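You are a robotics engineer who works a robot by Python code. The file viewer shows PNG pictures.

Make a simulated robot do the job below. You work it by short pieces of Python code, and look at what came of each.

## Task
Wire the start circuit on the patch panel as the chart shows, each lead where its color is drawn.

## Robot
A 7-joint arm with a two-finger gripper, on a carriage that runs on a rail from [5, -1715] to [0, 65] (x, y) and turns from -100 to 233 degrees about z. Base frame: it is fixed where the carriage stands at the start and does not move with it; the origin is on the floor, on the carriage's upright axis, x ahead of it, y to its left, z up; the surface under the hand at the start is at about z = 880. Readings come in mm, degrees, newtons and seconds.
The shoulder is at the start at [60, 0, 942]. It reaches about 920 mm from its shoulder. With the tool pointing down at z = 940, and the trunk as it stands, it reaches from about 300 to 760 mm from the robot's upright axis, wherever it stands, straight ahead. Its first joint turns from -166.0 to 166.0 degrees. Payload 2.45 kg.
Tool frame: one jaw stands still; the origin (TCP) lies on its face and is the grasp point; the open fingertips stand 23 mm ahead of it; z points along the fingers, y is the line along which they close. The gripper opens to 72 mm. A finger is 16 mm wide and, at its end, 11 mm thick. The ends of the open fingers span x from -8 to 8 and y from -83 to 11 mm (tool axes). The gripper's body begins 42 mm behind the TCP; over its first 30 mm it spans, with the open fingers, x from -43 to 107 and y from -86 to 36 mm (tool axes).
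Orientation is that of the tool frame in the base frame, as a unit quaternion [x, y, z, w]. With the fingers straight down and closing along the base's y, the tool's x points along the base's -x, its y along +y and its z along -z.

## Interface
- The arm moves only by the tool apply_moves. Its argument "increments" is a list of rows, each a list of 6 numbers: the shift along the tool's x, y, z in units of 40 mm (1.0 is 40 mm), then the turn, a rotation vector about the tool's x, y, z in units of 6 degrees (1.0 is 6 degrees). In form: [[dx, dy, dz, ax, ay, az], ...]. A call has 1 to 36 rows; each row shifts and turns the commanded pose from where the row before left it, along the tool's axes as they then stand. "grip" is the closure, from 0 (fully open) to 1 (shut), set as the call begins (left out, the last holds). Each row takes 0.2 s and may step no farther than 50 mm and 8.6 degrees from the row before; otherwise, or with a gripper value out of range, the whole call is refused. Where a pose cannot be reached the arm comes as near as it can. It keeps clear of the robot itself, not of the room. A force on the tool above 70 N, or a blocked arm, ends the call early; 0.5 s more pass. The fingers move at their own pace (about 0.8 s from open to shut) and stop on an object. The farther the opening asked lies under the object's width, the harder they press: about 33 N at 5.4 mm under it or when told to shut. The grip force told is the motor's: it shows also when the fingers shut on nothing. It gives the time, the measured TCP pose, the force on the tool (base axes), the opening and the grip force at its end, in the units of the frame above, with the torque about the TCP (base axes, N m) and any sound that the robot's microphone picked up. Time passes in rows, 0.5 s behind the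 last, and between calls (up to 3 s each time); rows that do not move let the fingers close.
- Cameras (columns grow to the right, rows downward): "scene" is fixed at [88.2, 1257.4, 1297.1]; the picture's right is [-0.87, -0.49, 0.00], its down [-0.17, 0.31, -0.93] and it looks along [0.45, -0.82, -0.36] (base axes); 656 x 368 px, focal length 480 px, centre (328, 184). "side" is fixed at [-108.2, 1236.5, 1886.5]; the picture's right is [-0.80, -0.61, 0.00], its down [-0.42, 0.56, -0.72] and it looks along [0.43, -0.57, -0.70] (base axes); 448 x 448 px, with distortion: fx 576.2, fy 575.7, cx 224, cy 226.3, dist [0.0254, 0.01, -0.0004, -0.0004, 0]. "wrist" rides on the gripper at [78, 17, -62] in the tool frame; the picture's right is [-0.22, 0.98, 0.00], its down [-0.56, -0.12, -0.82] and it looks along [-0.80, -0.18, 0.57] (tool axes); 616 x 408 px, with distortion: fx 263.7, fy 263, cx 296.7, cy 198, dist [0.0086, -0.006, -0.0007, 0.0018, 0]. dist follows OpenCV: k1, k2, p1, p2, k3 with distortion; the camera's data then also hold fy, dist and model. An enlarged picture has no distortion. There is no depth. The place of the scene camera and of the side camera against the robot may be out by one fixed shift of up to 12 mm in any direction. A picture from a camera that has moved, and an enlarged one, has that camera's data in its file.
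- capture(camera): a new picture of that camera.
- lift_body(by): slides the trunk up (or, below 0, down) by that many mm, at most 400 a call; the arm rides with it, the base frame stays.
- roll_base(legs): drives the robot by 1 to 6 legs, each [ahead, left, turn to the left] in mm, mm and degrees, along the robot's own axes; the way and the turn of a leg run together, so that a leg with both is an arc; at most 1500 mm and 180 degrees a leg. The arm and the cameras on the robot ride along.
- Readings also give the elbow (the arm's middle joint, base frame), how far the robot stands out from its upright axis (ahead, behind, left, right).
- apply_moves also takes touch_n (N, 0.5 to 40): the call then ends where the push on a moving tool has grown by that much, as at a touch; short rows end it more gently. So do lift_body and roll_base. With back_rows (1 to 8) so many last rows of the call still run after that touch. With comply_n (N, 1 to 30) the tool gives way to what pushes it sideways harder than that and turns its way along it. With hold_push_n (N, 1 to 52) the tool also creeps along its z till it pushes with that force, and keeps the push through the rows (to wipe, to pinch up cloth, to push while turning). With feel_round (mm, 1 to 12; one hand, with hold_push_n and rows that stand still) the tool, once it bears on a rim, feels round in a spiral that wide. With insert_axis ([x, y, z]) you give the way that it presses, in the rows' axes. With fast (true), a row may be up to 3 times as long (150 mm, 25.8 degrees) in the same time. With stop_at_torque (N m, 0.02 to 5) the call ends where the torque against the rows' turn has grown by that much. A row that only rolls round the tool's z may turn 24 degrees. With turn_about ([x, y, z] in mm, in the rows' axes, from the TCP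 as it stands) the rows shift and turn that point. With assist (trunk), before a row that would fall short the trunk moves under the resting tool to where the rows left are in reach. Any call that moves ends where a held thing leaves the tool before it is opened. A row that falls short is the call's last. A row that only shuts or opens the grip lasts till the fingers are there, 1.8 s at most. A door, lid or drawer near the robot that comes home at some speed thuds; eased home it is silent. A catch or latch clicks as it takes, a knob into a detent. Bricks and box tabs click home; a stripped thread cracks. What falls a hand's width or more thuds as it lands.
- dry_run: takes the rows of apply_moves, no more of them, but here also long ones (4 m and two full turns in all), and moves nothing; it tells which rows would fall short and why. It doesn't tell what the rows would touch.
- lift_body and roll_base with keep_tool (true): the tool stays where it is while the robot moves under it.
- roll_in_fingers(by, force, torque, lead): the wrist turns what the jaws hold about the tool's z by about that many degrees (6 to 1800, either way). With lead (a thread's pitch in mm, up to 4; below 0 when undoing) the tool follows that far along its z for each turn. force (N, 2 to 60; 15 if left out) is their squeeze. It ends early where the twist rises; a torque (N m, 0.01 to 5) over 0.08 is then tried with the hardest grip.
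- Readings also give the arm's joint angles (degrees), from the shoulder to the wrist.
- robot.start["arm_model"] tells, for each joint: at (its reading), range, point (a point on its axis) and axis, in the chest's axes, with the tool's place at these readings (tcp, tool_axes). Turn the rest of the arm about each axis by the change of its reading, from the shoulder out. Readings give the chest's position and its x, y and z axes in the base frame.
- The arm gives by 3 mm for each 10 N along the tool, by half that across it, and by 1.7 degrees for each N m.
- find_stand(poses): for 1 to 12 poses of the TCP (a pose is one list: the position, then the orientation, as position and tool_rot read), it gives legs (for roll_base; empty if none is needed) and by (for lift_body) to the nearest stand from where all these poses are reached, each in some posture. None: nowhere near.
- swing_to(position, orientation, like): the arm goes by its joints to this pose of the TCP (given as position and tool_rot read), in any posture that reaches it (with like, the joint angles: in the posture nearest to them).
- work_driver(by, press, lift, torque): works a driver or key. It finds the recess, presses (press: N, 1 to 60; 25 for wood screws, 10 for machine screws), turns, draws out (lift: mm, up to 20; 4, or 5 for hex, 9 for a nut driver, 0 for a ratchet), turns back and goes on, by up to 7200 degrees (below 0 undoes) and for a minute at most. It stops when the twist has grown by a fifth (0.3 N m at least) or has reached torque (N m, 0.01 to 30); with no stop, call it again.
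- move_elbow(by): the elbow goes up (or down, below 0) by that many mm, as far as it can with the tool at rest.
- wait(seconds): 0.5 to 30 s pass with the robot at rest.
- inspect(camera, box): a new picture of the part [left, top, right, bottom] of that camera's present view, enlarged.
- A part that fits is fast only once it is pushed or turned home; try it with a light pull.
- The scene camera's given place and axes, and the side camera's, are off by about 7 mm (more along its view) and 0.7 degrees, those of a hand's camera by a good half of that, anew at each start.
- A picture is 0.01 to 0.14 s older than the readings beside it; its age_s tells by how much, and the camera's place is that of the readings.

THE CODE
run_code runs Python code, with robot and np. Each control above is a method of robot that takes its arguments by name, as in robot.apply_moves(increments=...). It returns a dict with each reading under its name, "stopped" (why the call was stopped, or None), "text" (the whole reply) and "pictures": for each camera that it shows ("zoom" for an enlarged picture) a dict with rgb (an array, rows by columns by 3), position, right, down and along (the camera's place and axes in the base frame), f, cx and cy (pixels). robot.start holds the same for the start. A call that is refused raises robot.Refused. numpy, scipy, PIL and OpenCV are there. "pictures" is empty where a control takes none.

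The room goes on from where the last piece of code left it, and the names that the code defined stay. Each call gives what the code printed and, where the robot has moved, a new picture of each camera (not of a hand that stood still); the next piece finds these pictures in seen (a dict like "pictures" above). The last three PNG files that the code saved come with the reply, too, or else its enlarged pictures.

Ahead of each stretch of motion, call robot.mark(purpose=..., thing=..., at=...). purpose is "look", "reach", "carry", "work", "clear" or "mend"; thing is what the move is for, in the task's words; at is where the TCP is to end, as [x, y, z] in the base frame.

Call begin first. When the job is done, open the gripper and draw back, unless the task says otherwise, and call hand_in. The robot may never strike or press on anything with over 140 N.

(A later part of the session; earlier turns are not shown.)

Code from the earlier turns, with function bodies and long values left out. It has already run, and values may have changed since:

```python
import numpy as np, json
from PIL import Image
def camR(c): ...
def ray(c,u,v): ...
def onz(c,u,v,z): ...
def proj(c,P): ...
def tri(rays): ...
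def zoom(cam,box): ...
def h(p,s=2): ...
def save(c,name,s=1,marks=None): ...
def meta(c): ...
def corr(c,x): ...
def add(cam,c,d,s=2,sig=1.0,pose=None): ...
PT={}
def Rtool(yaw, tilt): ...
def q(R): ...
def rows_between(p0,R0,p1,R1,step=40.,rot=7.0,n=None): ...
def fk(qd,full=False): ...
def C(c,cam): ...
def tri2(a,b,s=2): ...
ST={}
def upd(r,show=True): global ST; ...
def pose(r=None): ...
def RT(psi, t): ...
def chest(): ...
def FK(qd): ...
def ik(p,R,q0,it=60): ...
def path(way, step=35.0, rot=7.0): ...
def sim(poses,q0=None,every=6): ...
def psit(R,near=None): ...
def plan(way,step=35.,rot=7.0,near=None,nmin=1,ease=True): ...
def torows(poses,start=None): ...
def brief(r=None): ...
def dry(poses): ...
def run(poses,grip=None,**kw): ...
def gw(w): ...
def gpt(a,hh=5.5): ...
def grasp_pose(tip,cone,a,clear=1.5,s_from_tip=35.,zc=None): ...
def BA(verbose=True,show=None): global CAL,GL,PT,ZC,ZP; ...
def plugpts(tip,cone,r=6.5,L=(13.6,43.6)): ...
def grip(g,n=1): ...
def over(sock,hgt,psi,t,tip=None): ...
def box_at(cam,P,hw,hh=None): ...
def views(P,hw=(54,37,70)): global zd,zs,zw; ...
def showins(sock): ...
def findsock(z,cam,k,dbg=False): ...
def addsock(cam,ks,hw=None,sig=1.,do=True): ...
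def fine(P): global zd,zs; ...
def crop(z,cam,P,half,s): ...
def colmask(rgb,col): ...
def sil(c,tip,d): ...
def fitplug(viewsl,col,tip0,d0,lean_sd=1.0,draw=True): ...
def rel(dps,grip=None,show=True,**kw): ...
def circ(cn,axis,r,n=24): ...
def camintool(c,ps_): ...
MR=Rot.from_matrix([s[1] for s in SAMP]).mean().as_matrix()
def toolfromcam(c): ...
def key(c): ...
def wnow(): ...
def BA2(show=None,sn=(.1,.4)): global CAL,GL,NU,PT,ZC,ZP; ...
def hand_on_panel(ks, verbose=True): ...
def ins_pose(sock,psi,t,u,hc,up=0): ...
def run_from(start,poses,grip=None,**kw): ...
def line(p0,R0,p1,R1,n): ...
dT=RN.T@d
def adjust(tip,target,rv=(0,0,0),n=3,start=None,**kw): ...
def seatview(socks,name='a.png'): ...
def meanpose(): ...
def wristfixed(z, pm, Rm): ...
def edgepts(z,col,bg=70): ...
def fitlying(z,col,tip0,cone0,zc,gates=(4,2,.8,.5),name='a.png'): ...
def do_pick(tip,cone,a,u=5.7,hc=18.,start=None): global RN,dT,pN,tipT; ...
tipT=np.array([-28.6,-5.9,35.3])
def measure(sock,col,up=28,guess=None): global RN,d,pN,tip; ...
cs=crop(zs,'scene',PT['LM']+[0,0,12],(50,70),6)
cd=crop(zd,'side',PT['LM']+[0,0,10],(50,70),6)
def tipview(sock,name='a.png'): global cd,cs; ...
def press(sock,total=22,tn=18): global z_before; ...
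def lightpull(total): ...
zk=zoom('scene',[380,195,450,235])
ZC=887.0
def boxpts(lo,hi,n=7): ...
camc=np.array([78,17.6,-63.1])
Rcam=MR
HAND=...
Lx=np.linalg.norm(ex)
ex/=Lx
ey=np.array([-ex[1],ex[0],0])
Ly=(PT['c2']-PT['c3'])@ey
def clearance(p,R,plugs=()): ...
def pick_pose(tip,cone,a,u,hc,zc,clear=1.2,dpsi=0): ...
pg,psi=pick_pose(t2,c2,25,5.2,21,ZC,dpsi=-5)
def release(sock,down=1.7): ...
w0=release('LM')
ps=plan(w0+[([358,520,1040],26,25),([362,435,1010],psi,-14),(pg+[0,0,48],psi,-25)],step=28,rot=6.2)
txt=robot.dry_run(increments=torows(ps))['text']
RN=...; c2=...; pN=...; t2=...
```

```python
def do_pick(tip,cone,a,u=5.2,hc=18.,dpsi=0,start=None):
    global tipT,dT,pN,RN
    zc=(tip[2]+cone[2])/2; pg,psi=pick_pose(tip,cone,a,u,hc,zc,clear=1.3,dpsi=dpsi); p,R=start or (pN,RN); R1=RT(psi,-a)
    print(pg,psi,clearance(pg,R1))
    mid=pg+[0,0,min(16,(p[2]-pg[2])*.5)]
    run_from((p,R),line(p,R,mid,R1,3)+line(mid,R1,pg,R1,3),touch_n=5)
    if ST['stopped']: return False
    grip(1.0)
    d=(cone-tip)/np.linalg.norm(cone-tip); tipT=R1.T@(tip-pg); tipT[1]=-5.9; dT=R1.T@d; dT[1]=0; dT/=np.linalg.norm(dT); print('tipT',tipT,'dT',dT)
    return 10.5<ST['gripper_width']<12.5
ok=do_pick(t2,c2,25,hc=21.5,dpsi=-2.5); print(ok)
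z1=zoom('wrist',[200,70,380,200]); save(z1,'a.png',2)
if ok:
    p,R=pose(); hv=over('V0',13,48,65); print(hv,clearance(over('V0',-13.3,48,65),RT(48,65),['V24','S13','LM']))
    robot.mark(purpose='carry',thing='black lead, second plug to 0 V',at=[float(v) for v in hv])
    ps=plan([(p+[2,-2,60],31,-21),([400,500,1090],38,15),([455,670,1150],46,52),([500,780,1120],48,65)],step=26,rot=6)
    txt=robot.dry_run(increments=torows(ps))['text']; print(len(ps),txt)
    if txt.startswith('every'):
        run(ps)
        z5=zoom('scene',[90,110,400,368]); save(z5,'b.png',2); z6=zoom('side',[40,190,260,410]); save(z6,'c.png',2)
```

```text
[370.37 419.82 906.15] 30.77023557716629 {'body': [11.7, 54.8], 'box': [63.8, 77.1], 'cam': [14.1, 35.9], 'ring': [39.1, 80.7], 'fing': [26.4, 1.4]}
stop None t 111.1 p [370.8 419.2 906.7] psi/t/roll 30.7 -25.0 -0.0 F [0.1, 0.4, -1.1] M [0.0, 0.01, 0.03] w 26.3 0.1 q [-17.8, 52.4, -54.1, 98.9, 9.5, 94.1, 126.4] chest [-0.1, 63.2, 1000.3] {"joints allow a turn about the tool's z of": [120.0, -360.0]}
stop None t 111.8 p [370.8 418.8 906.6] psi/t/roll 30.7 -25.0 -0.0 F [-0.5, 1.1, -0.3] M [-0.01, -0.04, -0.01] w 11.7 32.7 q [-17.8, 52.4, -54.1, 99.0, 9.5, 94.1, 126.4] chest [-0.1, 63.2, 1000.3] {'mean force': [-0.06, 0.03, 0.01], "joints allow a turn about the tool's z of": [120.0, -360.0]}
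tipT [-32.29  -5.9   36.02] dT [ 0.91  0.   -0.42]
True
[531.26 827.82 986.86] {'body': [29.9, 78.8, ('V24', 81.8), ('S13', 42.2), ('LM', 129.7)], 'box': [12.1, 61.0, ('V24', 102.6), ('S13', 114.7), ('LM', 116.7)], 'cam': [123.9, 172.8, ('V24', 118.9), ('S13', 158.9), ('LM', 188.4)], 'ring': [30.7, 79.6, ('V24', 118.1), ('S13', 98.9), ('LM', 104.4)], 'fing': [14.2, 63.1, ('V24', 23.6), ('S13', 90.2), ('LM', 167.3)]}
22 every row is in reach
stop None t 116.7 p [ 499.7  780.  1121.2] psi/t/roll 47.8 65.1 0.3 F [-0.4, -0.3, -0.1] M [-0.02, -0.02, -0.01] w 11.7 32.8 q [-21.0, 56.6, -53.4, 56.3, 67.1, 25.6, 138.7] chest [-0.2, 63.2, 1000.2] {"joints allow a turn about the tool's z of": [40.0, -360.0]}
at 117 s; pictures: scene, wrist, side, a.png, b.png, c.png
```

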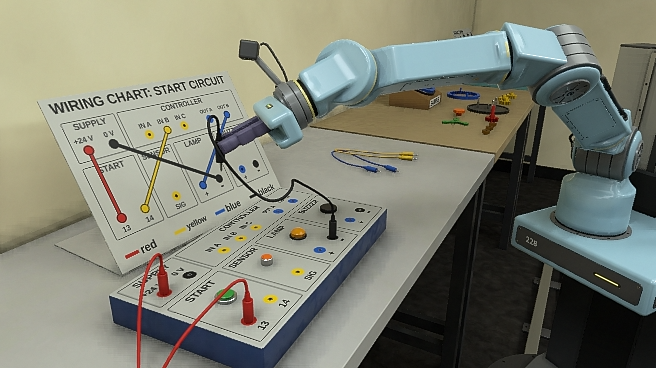

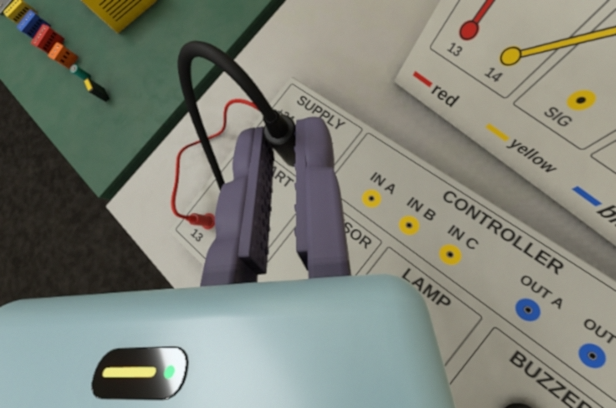

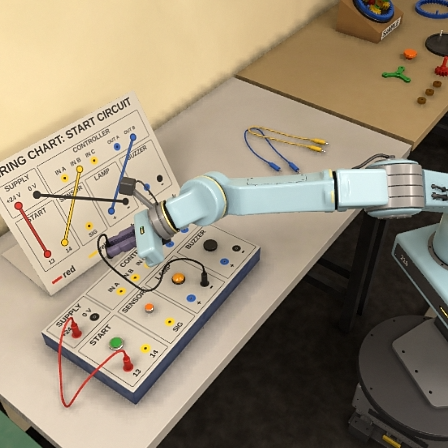

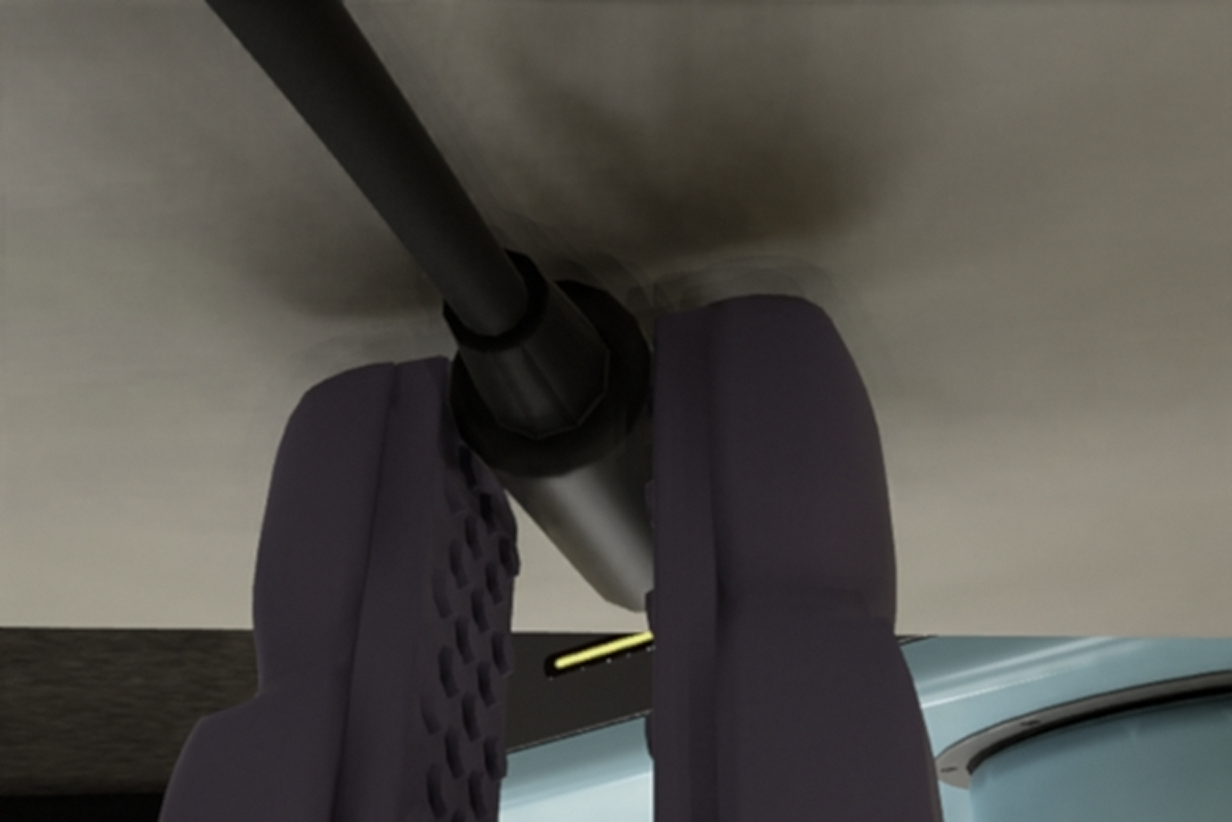

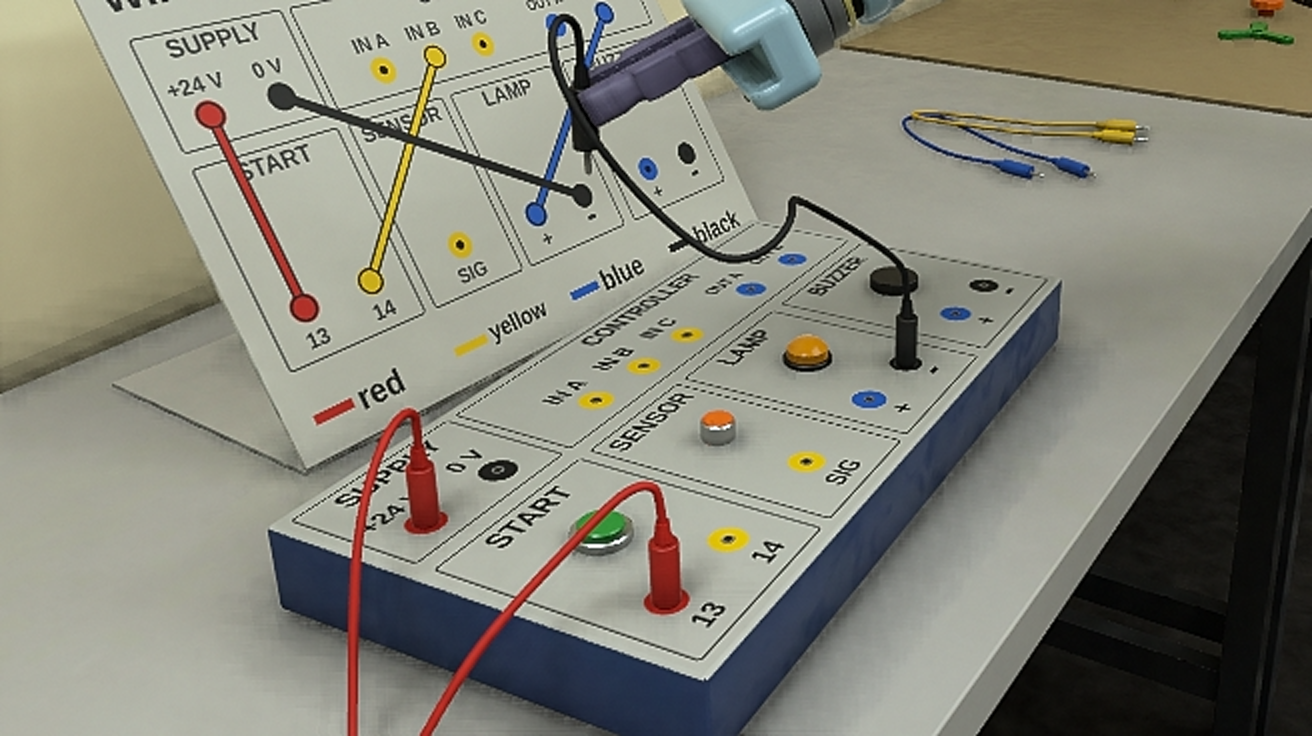

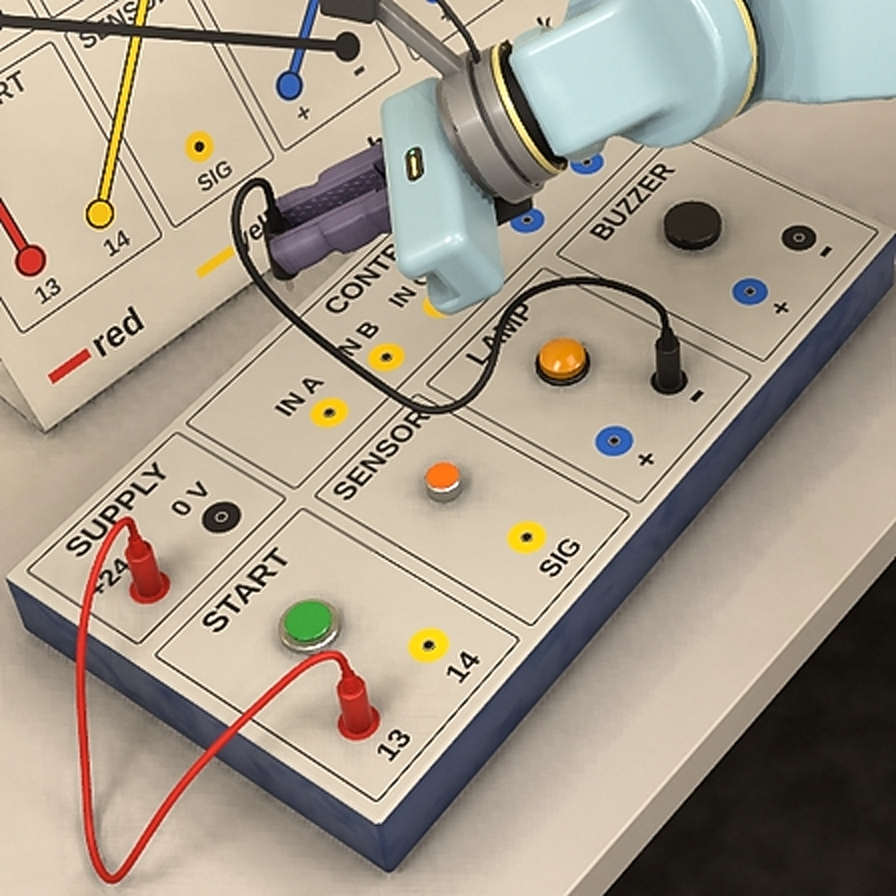

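```python
print(tri2((z6,(435,410)),(z5,(725,260))),tri2((z6,(520,298)),(z5,(795,201))))
ps=plan([(hv+[-6,-8,45],48,65),(hv,48,65)],step=16); run(ps)
pN,RN,nu=hand_on_panel(['INA','INB','INC','V0']); print('by wrist',pN+RN@tipT-PT['V0'])
def tipview2(sock,name='a.png',hgt=12):
    global cs,cd
    fine(PT[sock]+[0,0,20]); cs=crop(zs,'scene',PT[sock]+[0,0,hgt],(50,80),6); cd=crop(zd,'side',PT[sock]+[0,0,hgt],(50,80),6)
    Image.fromarray(np.hstack([cs['rgb'],cd['rgb']])).save(name)
tipview2('V0')
z5=zoom('scene',[110,170,400,368]); save(z5,'b.png',2); z6=zoom('side',[50,225,230,405]); save(z6,'c.png',2)
```

```text
(array([ 430.34,  795.19, 1046.5 ]), [3.13, 3.13]) (array([ 439.98,  723.19, 1050.98]), [1.19, 1.19])
stop None t 119.4 p [529.2 828.1 984.5] psi/t/roll 47.8 65.1 0.3 F [0.8, 0.2, 0.6] M [-0.01, 0.02, 0.01] w 11.7 32.8 q [-14.5, 73.2, -50.7, 41.2, 70.6, 18.9, 146.0] chest [-0.0, 63.2, 1000.2] {"joints allow a turn about the tool's z of": [30.0, -360.0]}
sockets ['INA', 'INB'] nu [ 0.16 -0.04 -0.05  0.37  1.54 -0.37] res [ 0.3  1.5 -0.  -0.4] tool [529.87 828.32 984.68] (np.float64(47.877288806412984), np.float64(64.95688848722456))
by wrist [-1.23  0.33 10.77]
at 119 s; pictures: scene, wrist, side, a.png, b.png, c.png
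```

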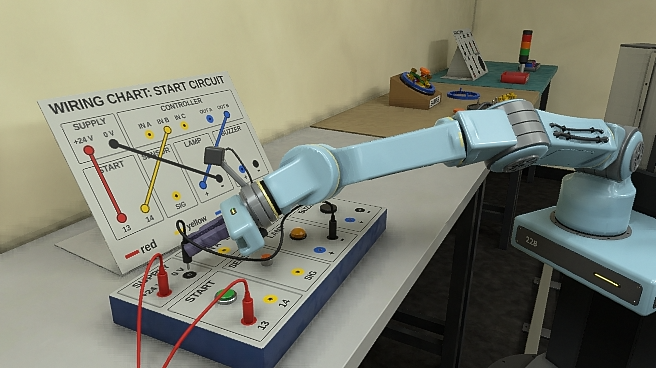

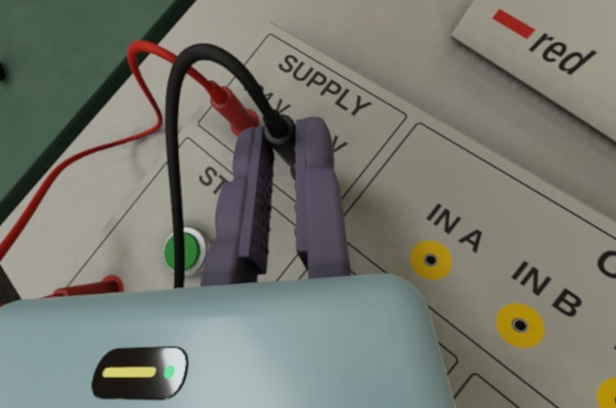

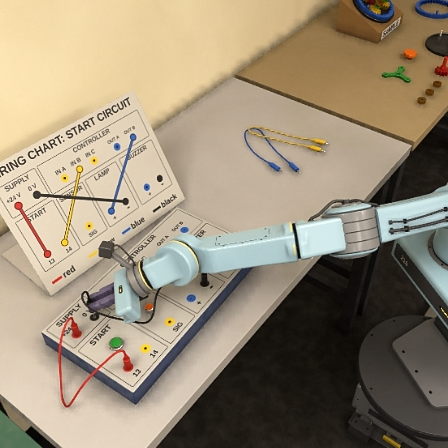

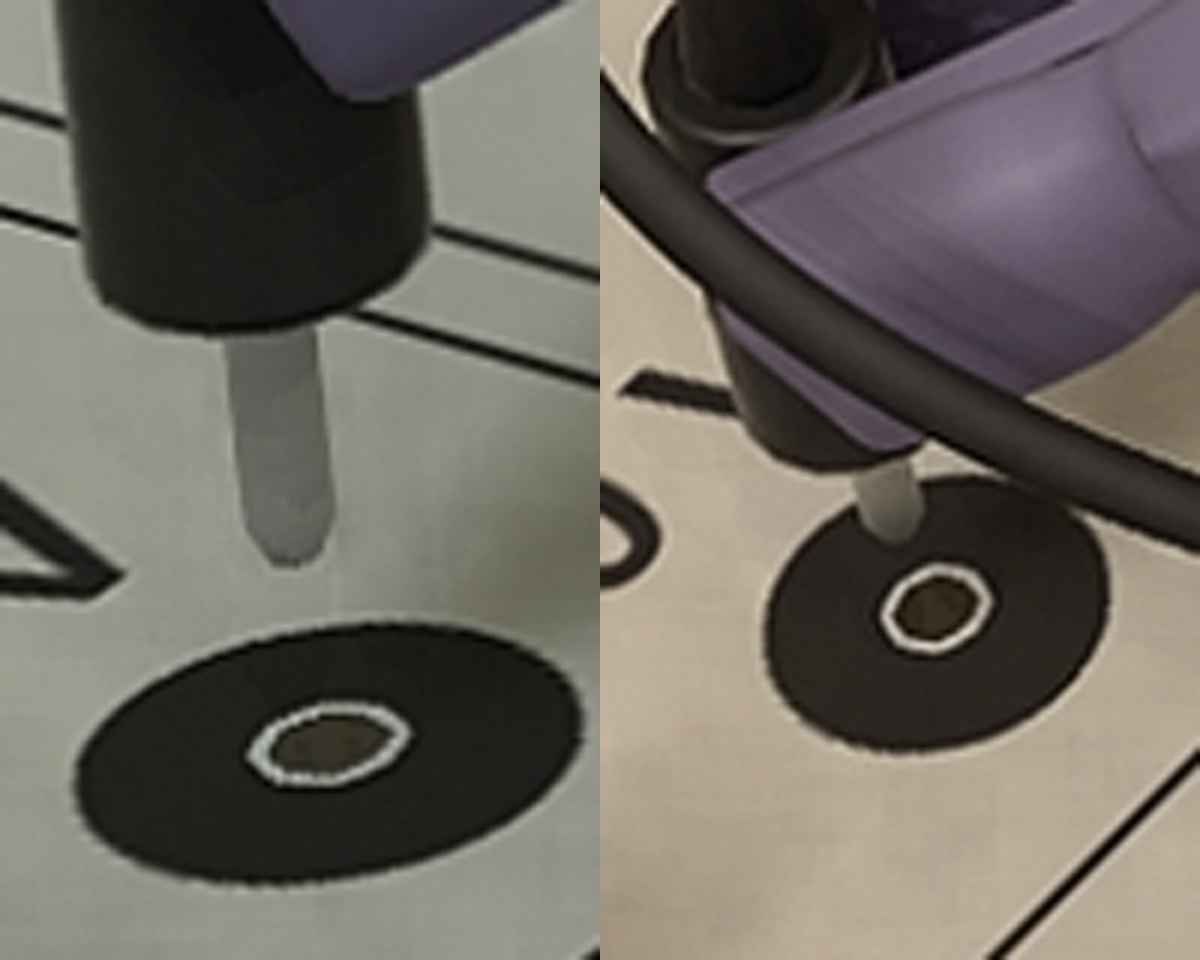

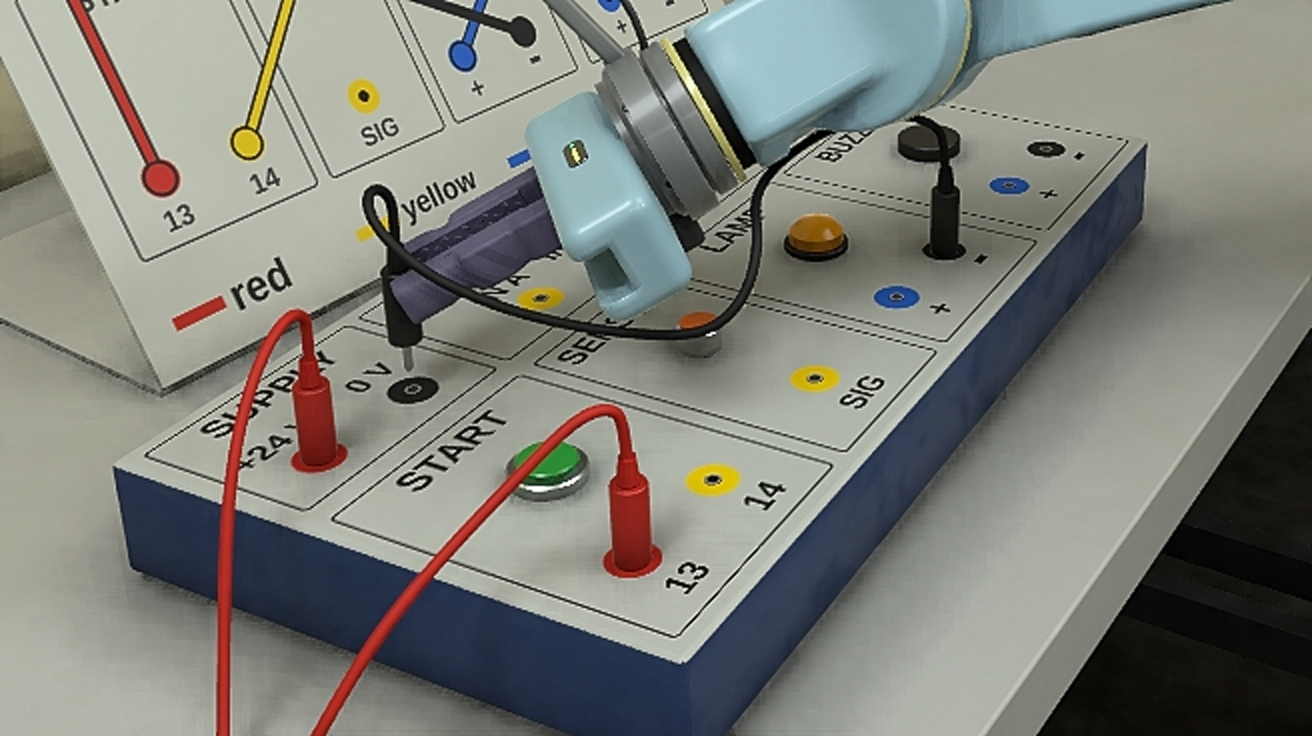

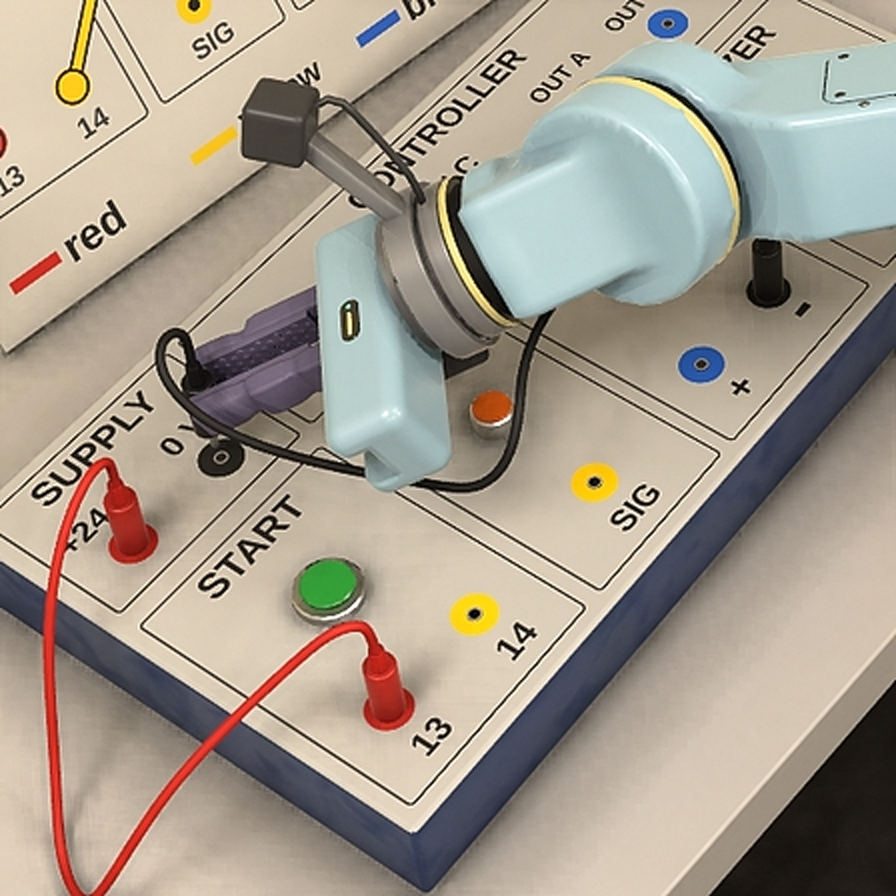

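```python
def tipoff(sock,sc,sd_):
    ph,e=tri2((cd,(sd_[0]-600,sd_[1])),(cs,sc),s=1); print('tip off',ph-PT[sock],e); return ph-PT[sock]
def lower(off,left=1.5):
    dx=-np.array([off[0],off[1],0]); dz=off[2]-left
    rel([dx*.6+[0,0,-dz*.4],dx*.4+[0,0,-dz*.4],[0,0,-dz*.2]])
off=tipoff('V0',(292,556),(893,528))
lower(off*.75+.25*(pN+RN@tipT-PT['V0'])); tipview('V0')
```

```text
tip off [-0.53  1.44  9.78] [0.09, 0.09]
stop None t 120.5 p [531.5 827.8 975.9] psi/t/roll 47.9 64.8 -0.1 F [0.3, -0.9, 0.4] M [0.02, 0.03, 0.02] w 11.7 32.3 q [-14.1, 73.5, -49.6, 41.2, 71.3, 18.5, 145.1] chest [-0.0, 63.3, 1000.1] {"joints allow a turn about the tool's z of": [30.0, -360.0]}
at 120 s; pictures: scene, wrist, side, a.png
```

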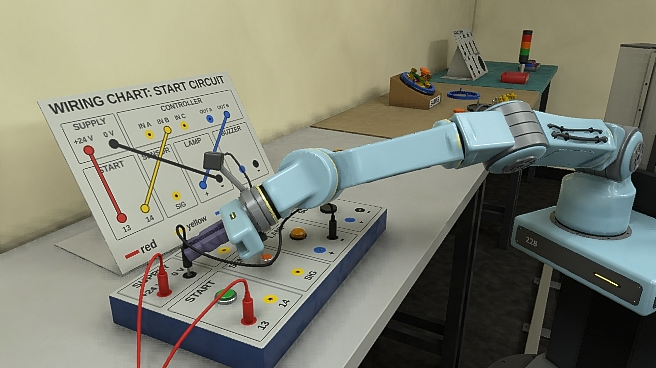

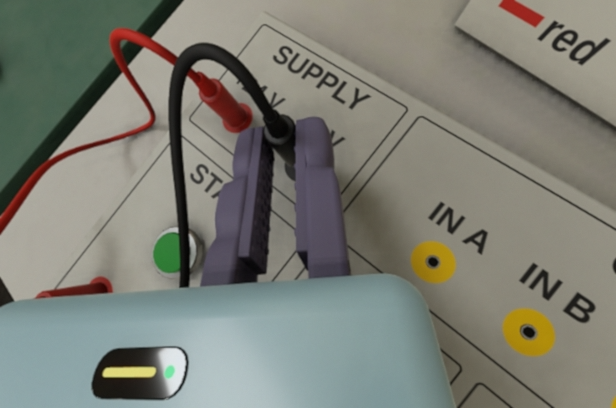

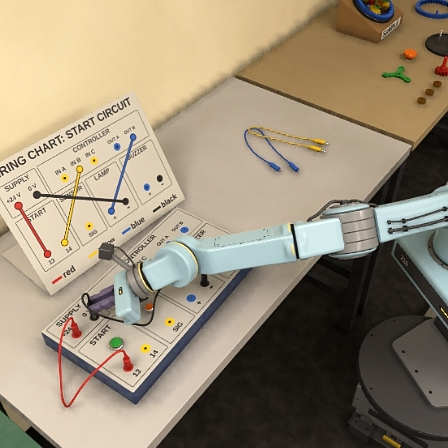

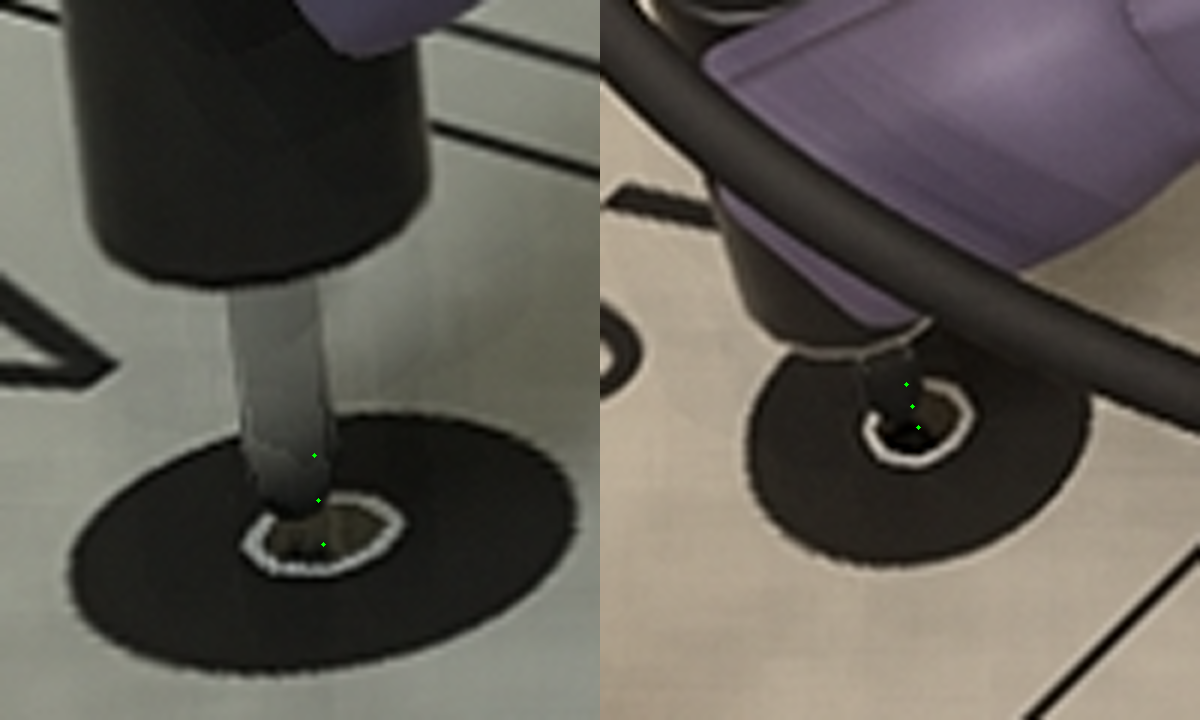

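```python
def press(sock,total=22,tn=18,first=(0,0)):
    global z_before
    z_before=pose()[0][2]; p=pose()[0]
    robot.mark(purpose='work',thing='plug into '+sock,at=[float(p[0]),float(p[1]),float(p[2]-14.8)])
    n=int(round((total-.6)/2)); rel([[first[0],first[1],-.6]]+[[0,0,-(total-.6)/n]]*n+[[0,0,0]]*2,touch_n=tn); print('sank',z_before-pose()[0][2])
press('V0',23,first=(-.55,-.6)); seatview(['V0','V24'])
z5=zoom('scene',[130,190,330,330]); save(z5,'b.png',2)
```

```text
stop None t 123.4 p [531.6 826.6 959.9] psi/t/roll 47.9 65.4 -0.4 F [-1.6, -3.8, 11.7] M [0.09, -0.08, 0.0] w 11.7 33.6 q [-13.5, 73.6, -45.2, 42.4, 74.5, 14.6, 140.5] chest [-0.7, 62.1, 1001.9] {'mean force': [-1.13, -3.66, 12.14], "joints allow a turn about the tool's z of": [30.0, -360.0], 'heard': 'snap'}
sank 16.0
at 123 s; pictures: scene, wrist, side, a.png, b.png
```

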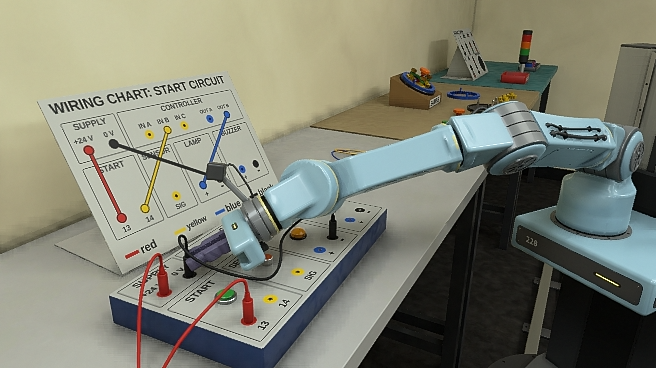

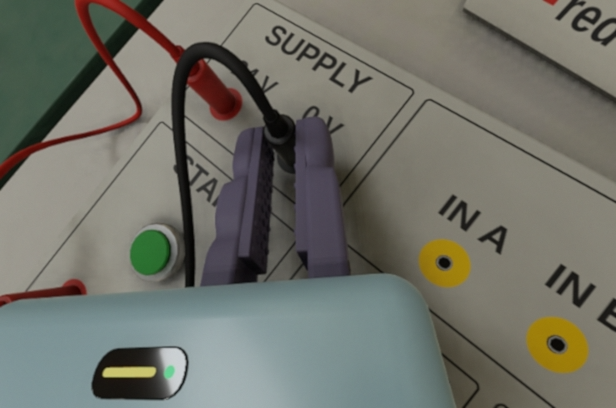

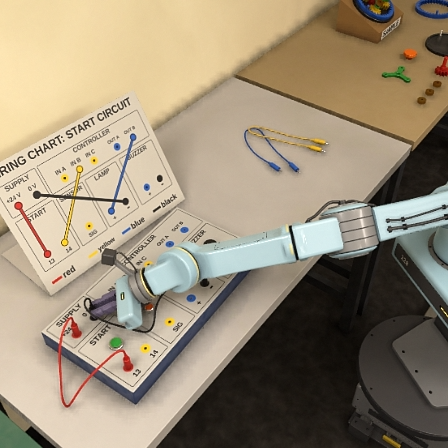

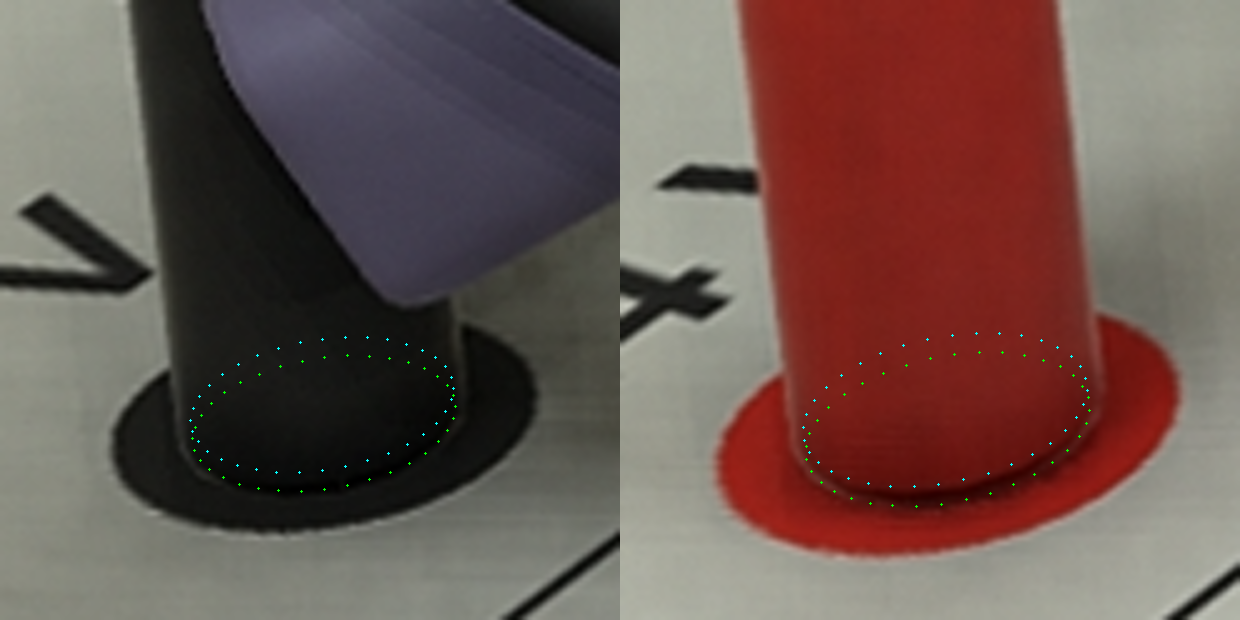

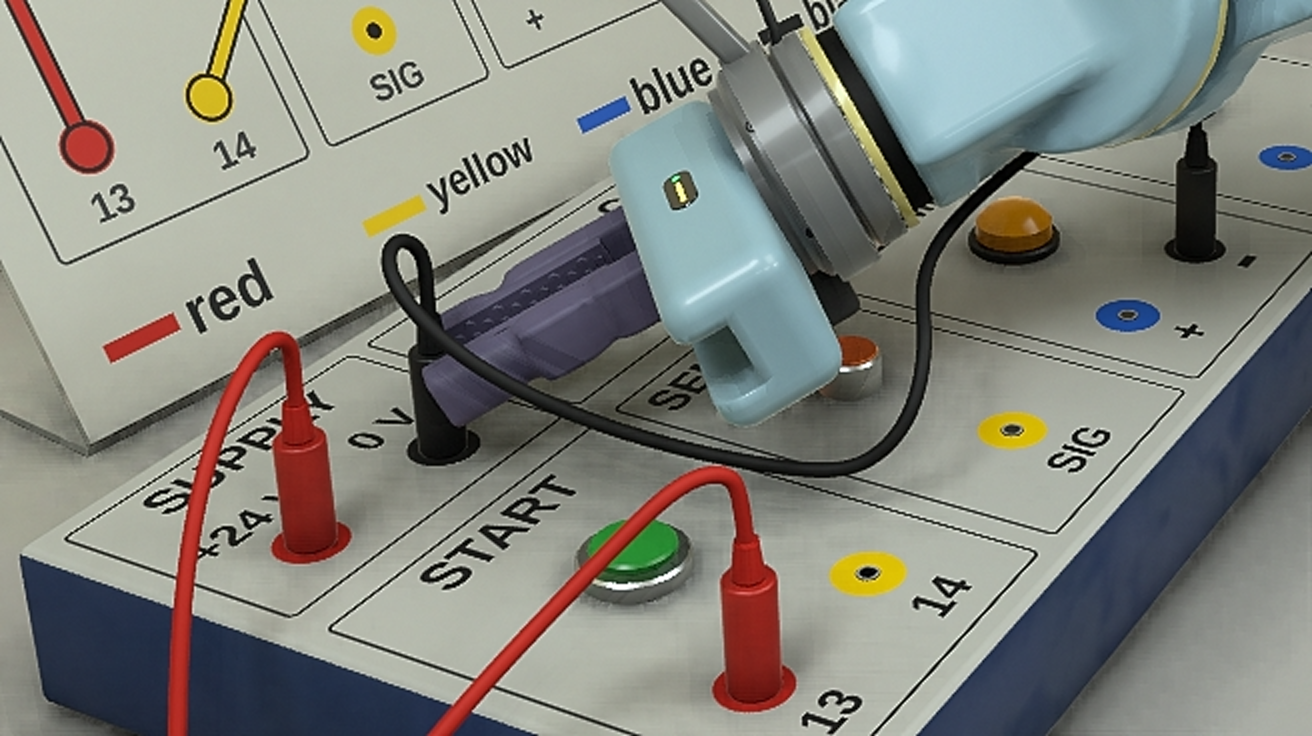

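```python
lightpull(7.8); seatview(['V0','V24'])
mf=ST['mean force'][2]
def release(sock,down=1.5,w=26):
    p,R=pose(); right=R[:,1]; fw=np.array([-right[1],right[0],0])
    robot.mark(purpose='clear',thing='plug in '+sock,at=[float(v) for v in p-fw*40+[0,0,40]])
    rel([[0,0,-down],[0,0,0]],grip=gw(w)); p,R=pose(); a,t=psit(R)
    return [(p+right*3-fw*9+[0,0,7],a,t),(p+right*5-fw*35+[0,0,55],a,t-3)]
if -5<mf<-1:
    w0=release('V0',down=-mf*.45,w=21)
    pg,psi=pick_pose(PT['Y2t']+[0,1,0],PT['Y2c']+[0,1,0],30,5.2,18.5,ZC)
    robot.mark(purpose='reach',thing='yellow lead, first plug',at=[float(v) for v in pg])
    ps=plan(w0+[([490,680,1110],50,45),([500,330,1090],28,0),([512,90,1000],13,-26),(pg+[0,0,42],psi,-30)],step=34,rot=6.5)
    txt=robot.dry_run(increments=torows(ps))['text']; print(len(ps),txt)
    if txt.startswith('every'):
        run(ps); pN,RN,_,_=meanpose()
        z1=zoom('wrist',[170,0,420,170]); t2,c2=fitlying(wristfixed(z1,pN,RN),'y',PT['Y2t'],PT['Y2c'],ZC); print(t2,c2)
        z5=zoom('scene',[100,160,400,368]); save(z5,'b.png',2); z6=zoom('side',[50,195,270,415]); save(z6,'c.png',2)
```

```text
stop None t 124.5 p [531.9 827.  960.2] psi/t/roll 48.0 64.7 -0.4 F [-1.4, -2.7, 0.3] M [-0.01, 0.01, 0.03] w 11.7 33.0 q [-13.7, 73.8, -46.7, 42.0, 73.2, 16.2, 142.3] chest [-0.8, 62.9, 1000.6] {'mean force': [-1.46, -2.45, 0.87], "joints allow a turn about the tool's z of": [30.0, -360.0]}
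at 125 s; pictures: scene, wrist, side, a.png
```

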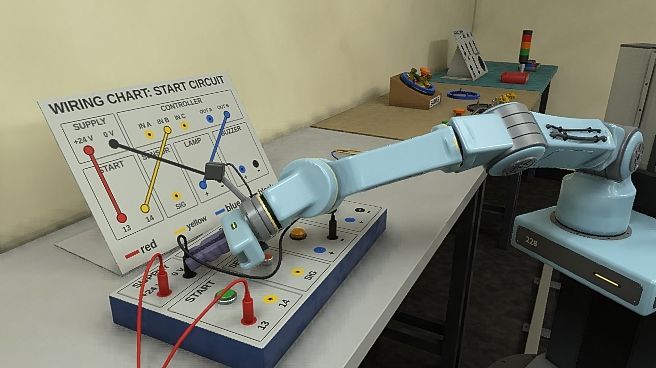

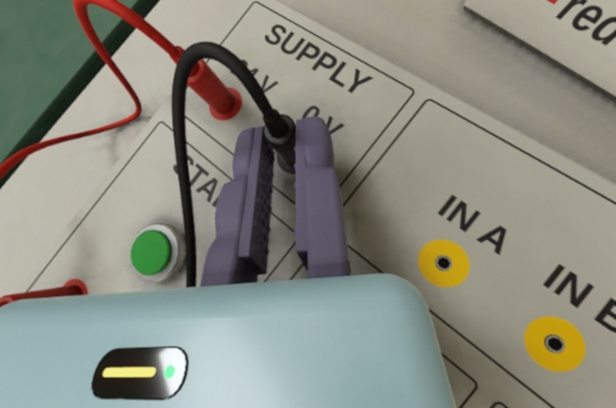

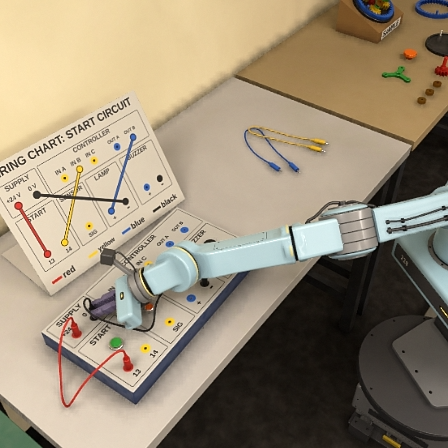

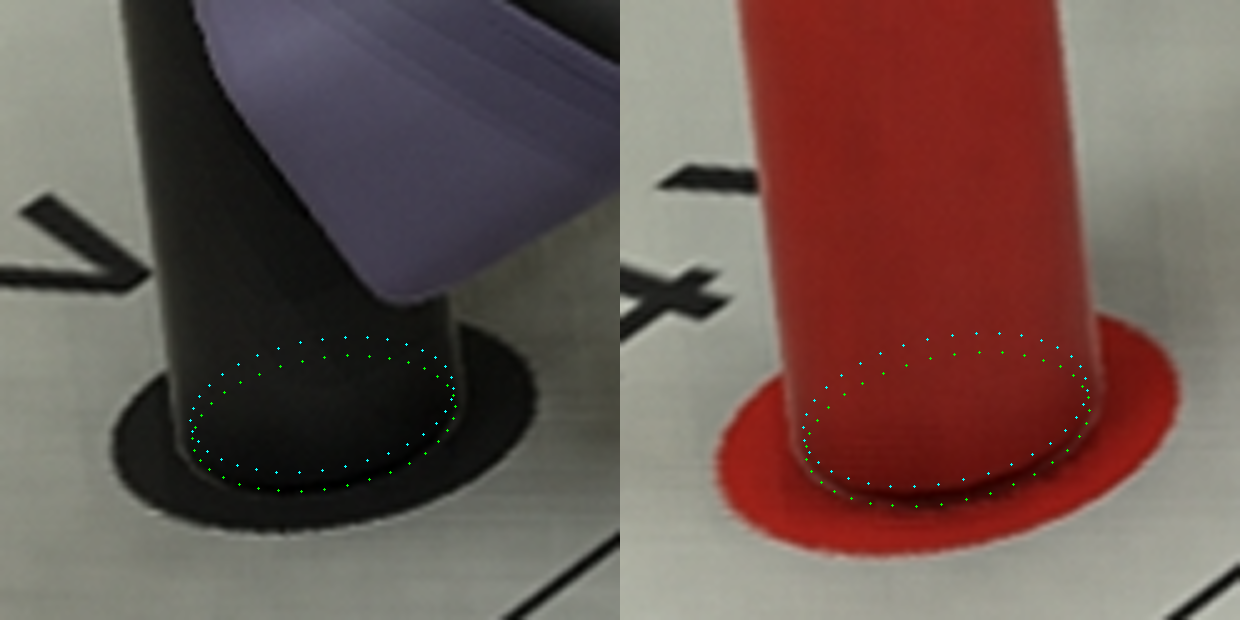

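```python
rel([[-.3,-.5,1.5],[0,0,0],[0,0,0]]); seatview(['V0','V24'],'d.png')
mf=ST['mean force'][2]
if -5.2<mf<-1:
    w0=release('V0',down=-mf*.45,w=21)
    pg,psi=pick_pose(PT['Y2t']+[0,1,0],PT['Y2c']+[0,1,0],30,5.2,18.5,ZC)
    robot.mark(purpose='reach',thing='yellow lead, first plug',at=[float(v) for v in pg])
    ps=plan(w0+[([490,680,1110],50,45),([500,330,1090],28,0),([512,90,1000],13,-26),(pg+[0,0,42],psi,-30)],step=34,rot=6.5)
    txt=robot.dry_run(increments=torows(ps))['text']; print(len(ps),txt)
    if txt.startswith('every'):
        run(ps); pN,RN,_,_=meanpose()
        z1=zoom('wrist',[170,0,420,170]); t2,c2=fitlying(wristfixed(z1,pN,RN),'y',PT['Y2t'],PT['Y2c'],ZC); print(t2,c2)
        z5=zoom('scene',[100,160,400,368]); save(z5,'b.png',2); z6=zoom('side',[50,195,270,415]); save(z6,'c.png',2)
```

```text
stop None t 125.2 p [531.9 827.  960.2] psi/t/roll 47.9 64.7 -0.3 F [-0.7, -0.9, -2.2] M [-0.02, 0.0, 0.0] w 11.7 33.1 q [-13.7, 73.7, -46.5, 42.3, 73.2, 16.0, 142.1] chest [-0.6, 63.2, 1000.6] {'mean force': [-0.49, -0.54, -1.44], "joints allow a turn about the tool's z of": [30.0, -360.0]}
stop None t 126.2 p [530.3 826.9 962.4] psi/t/roll 48.0 64.9 -0.0 F [0.5, -0.4, -0.2] M [-0.01, -0.03, -0.03] w 20.4 0.0 q [-13.7, 73.5, -46.3, 42.4, 73.4, 15.6, 141.7] chest [-0.7, 63.0, 1000.7] {"joints allow a turn about the tool's z of": [30.0, -360.0]}
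28 every row is in reach
stop None t 132.2 p [520.4  36.2 947.7] psi/t/roll 10.9 -30.0 -0.2 F [0.6, 0.1, 0.1] M [0.01, -0.04, -0.02] w 20.4 0.0 q [31.6, 54.9, -55.9, 85.8, -7.4, 103.7, 102.0] chest [-0.9, 63.2, 1000.3] {"joints allow a turn about the tool's z of": [140.0, -320.0]}
lying fit n 227 x [-1.27 -0.04  0.47 -0.1  -0.3  -0.26] sd [0.89 0.04 0.61 0.28 0.4  0.07]
[472.6   36.54 887.61] [525.06  46.51 887.34]
at 132 s; pictures: scene, wrist, side, a.png, b.png, c.png
```

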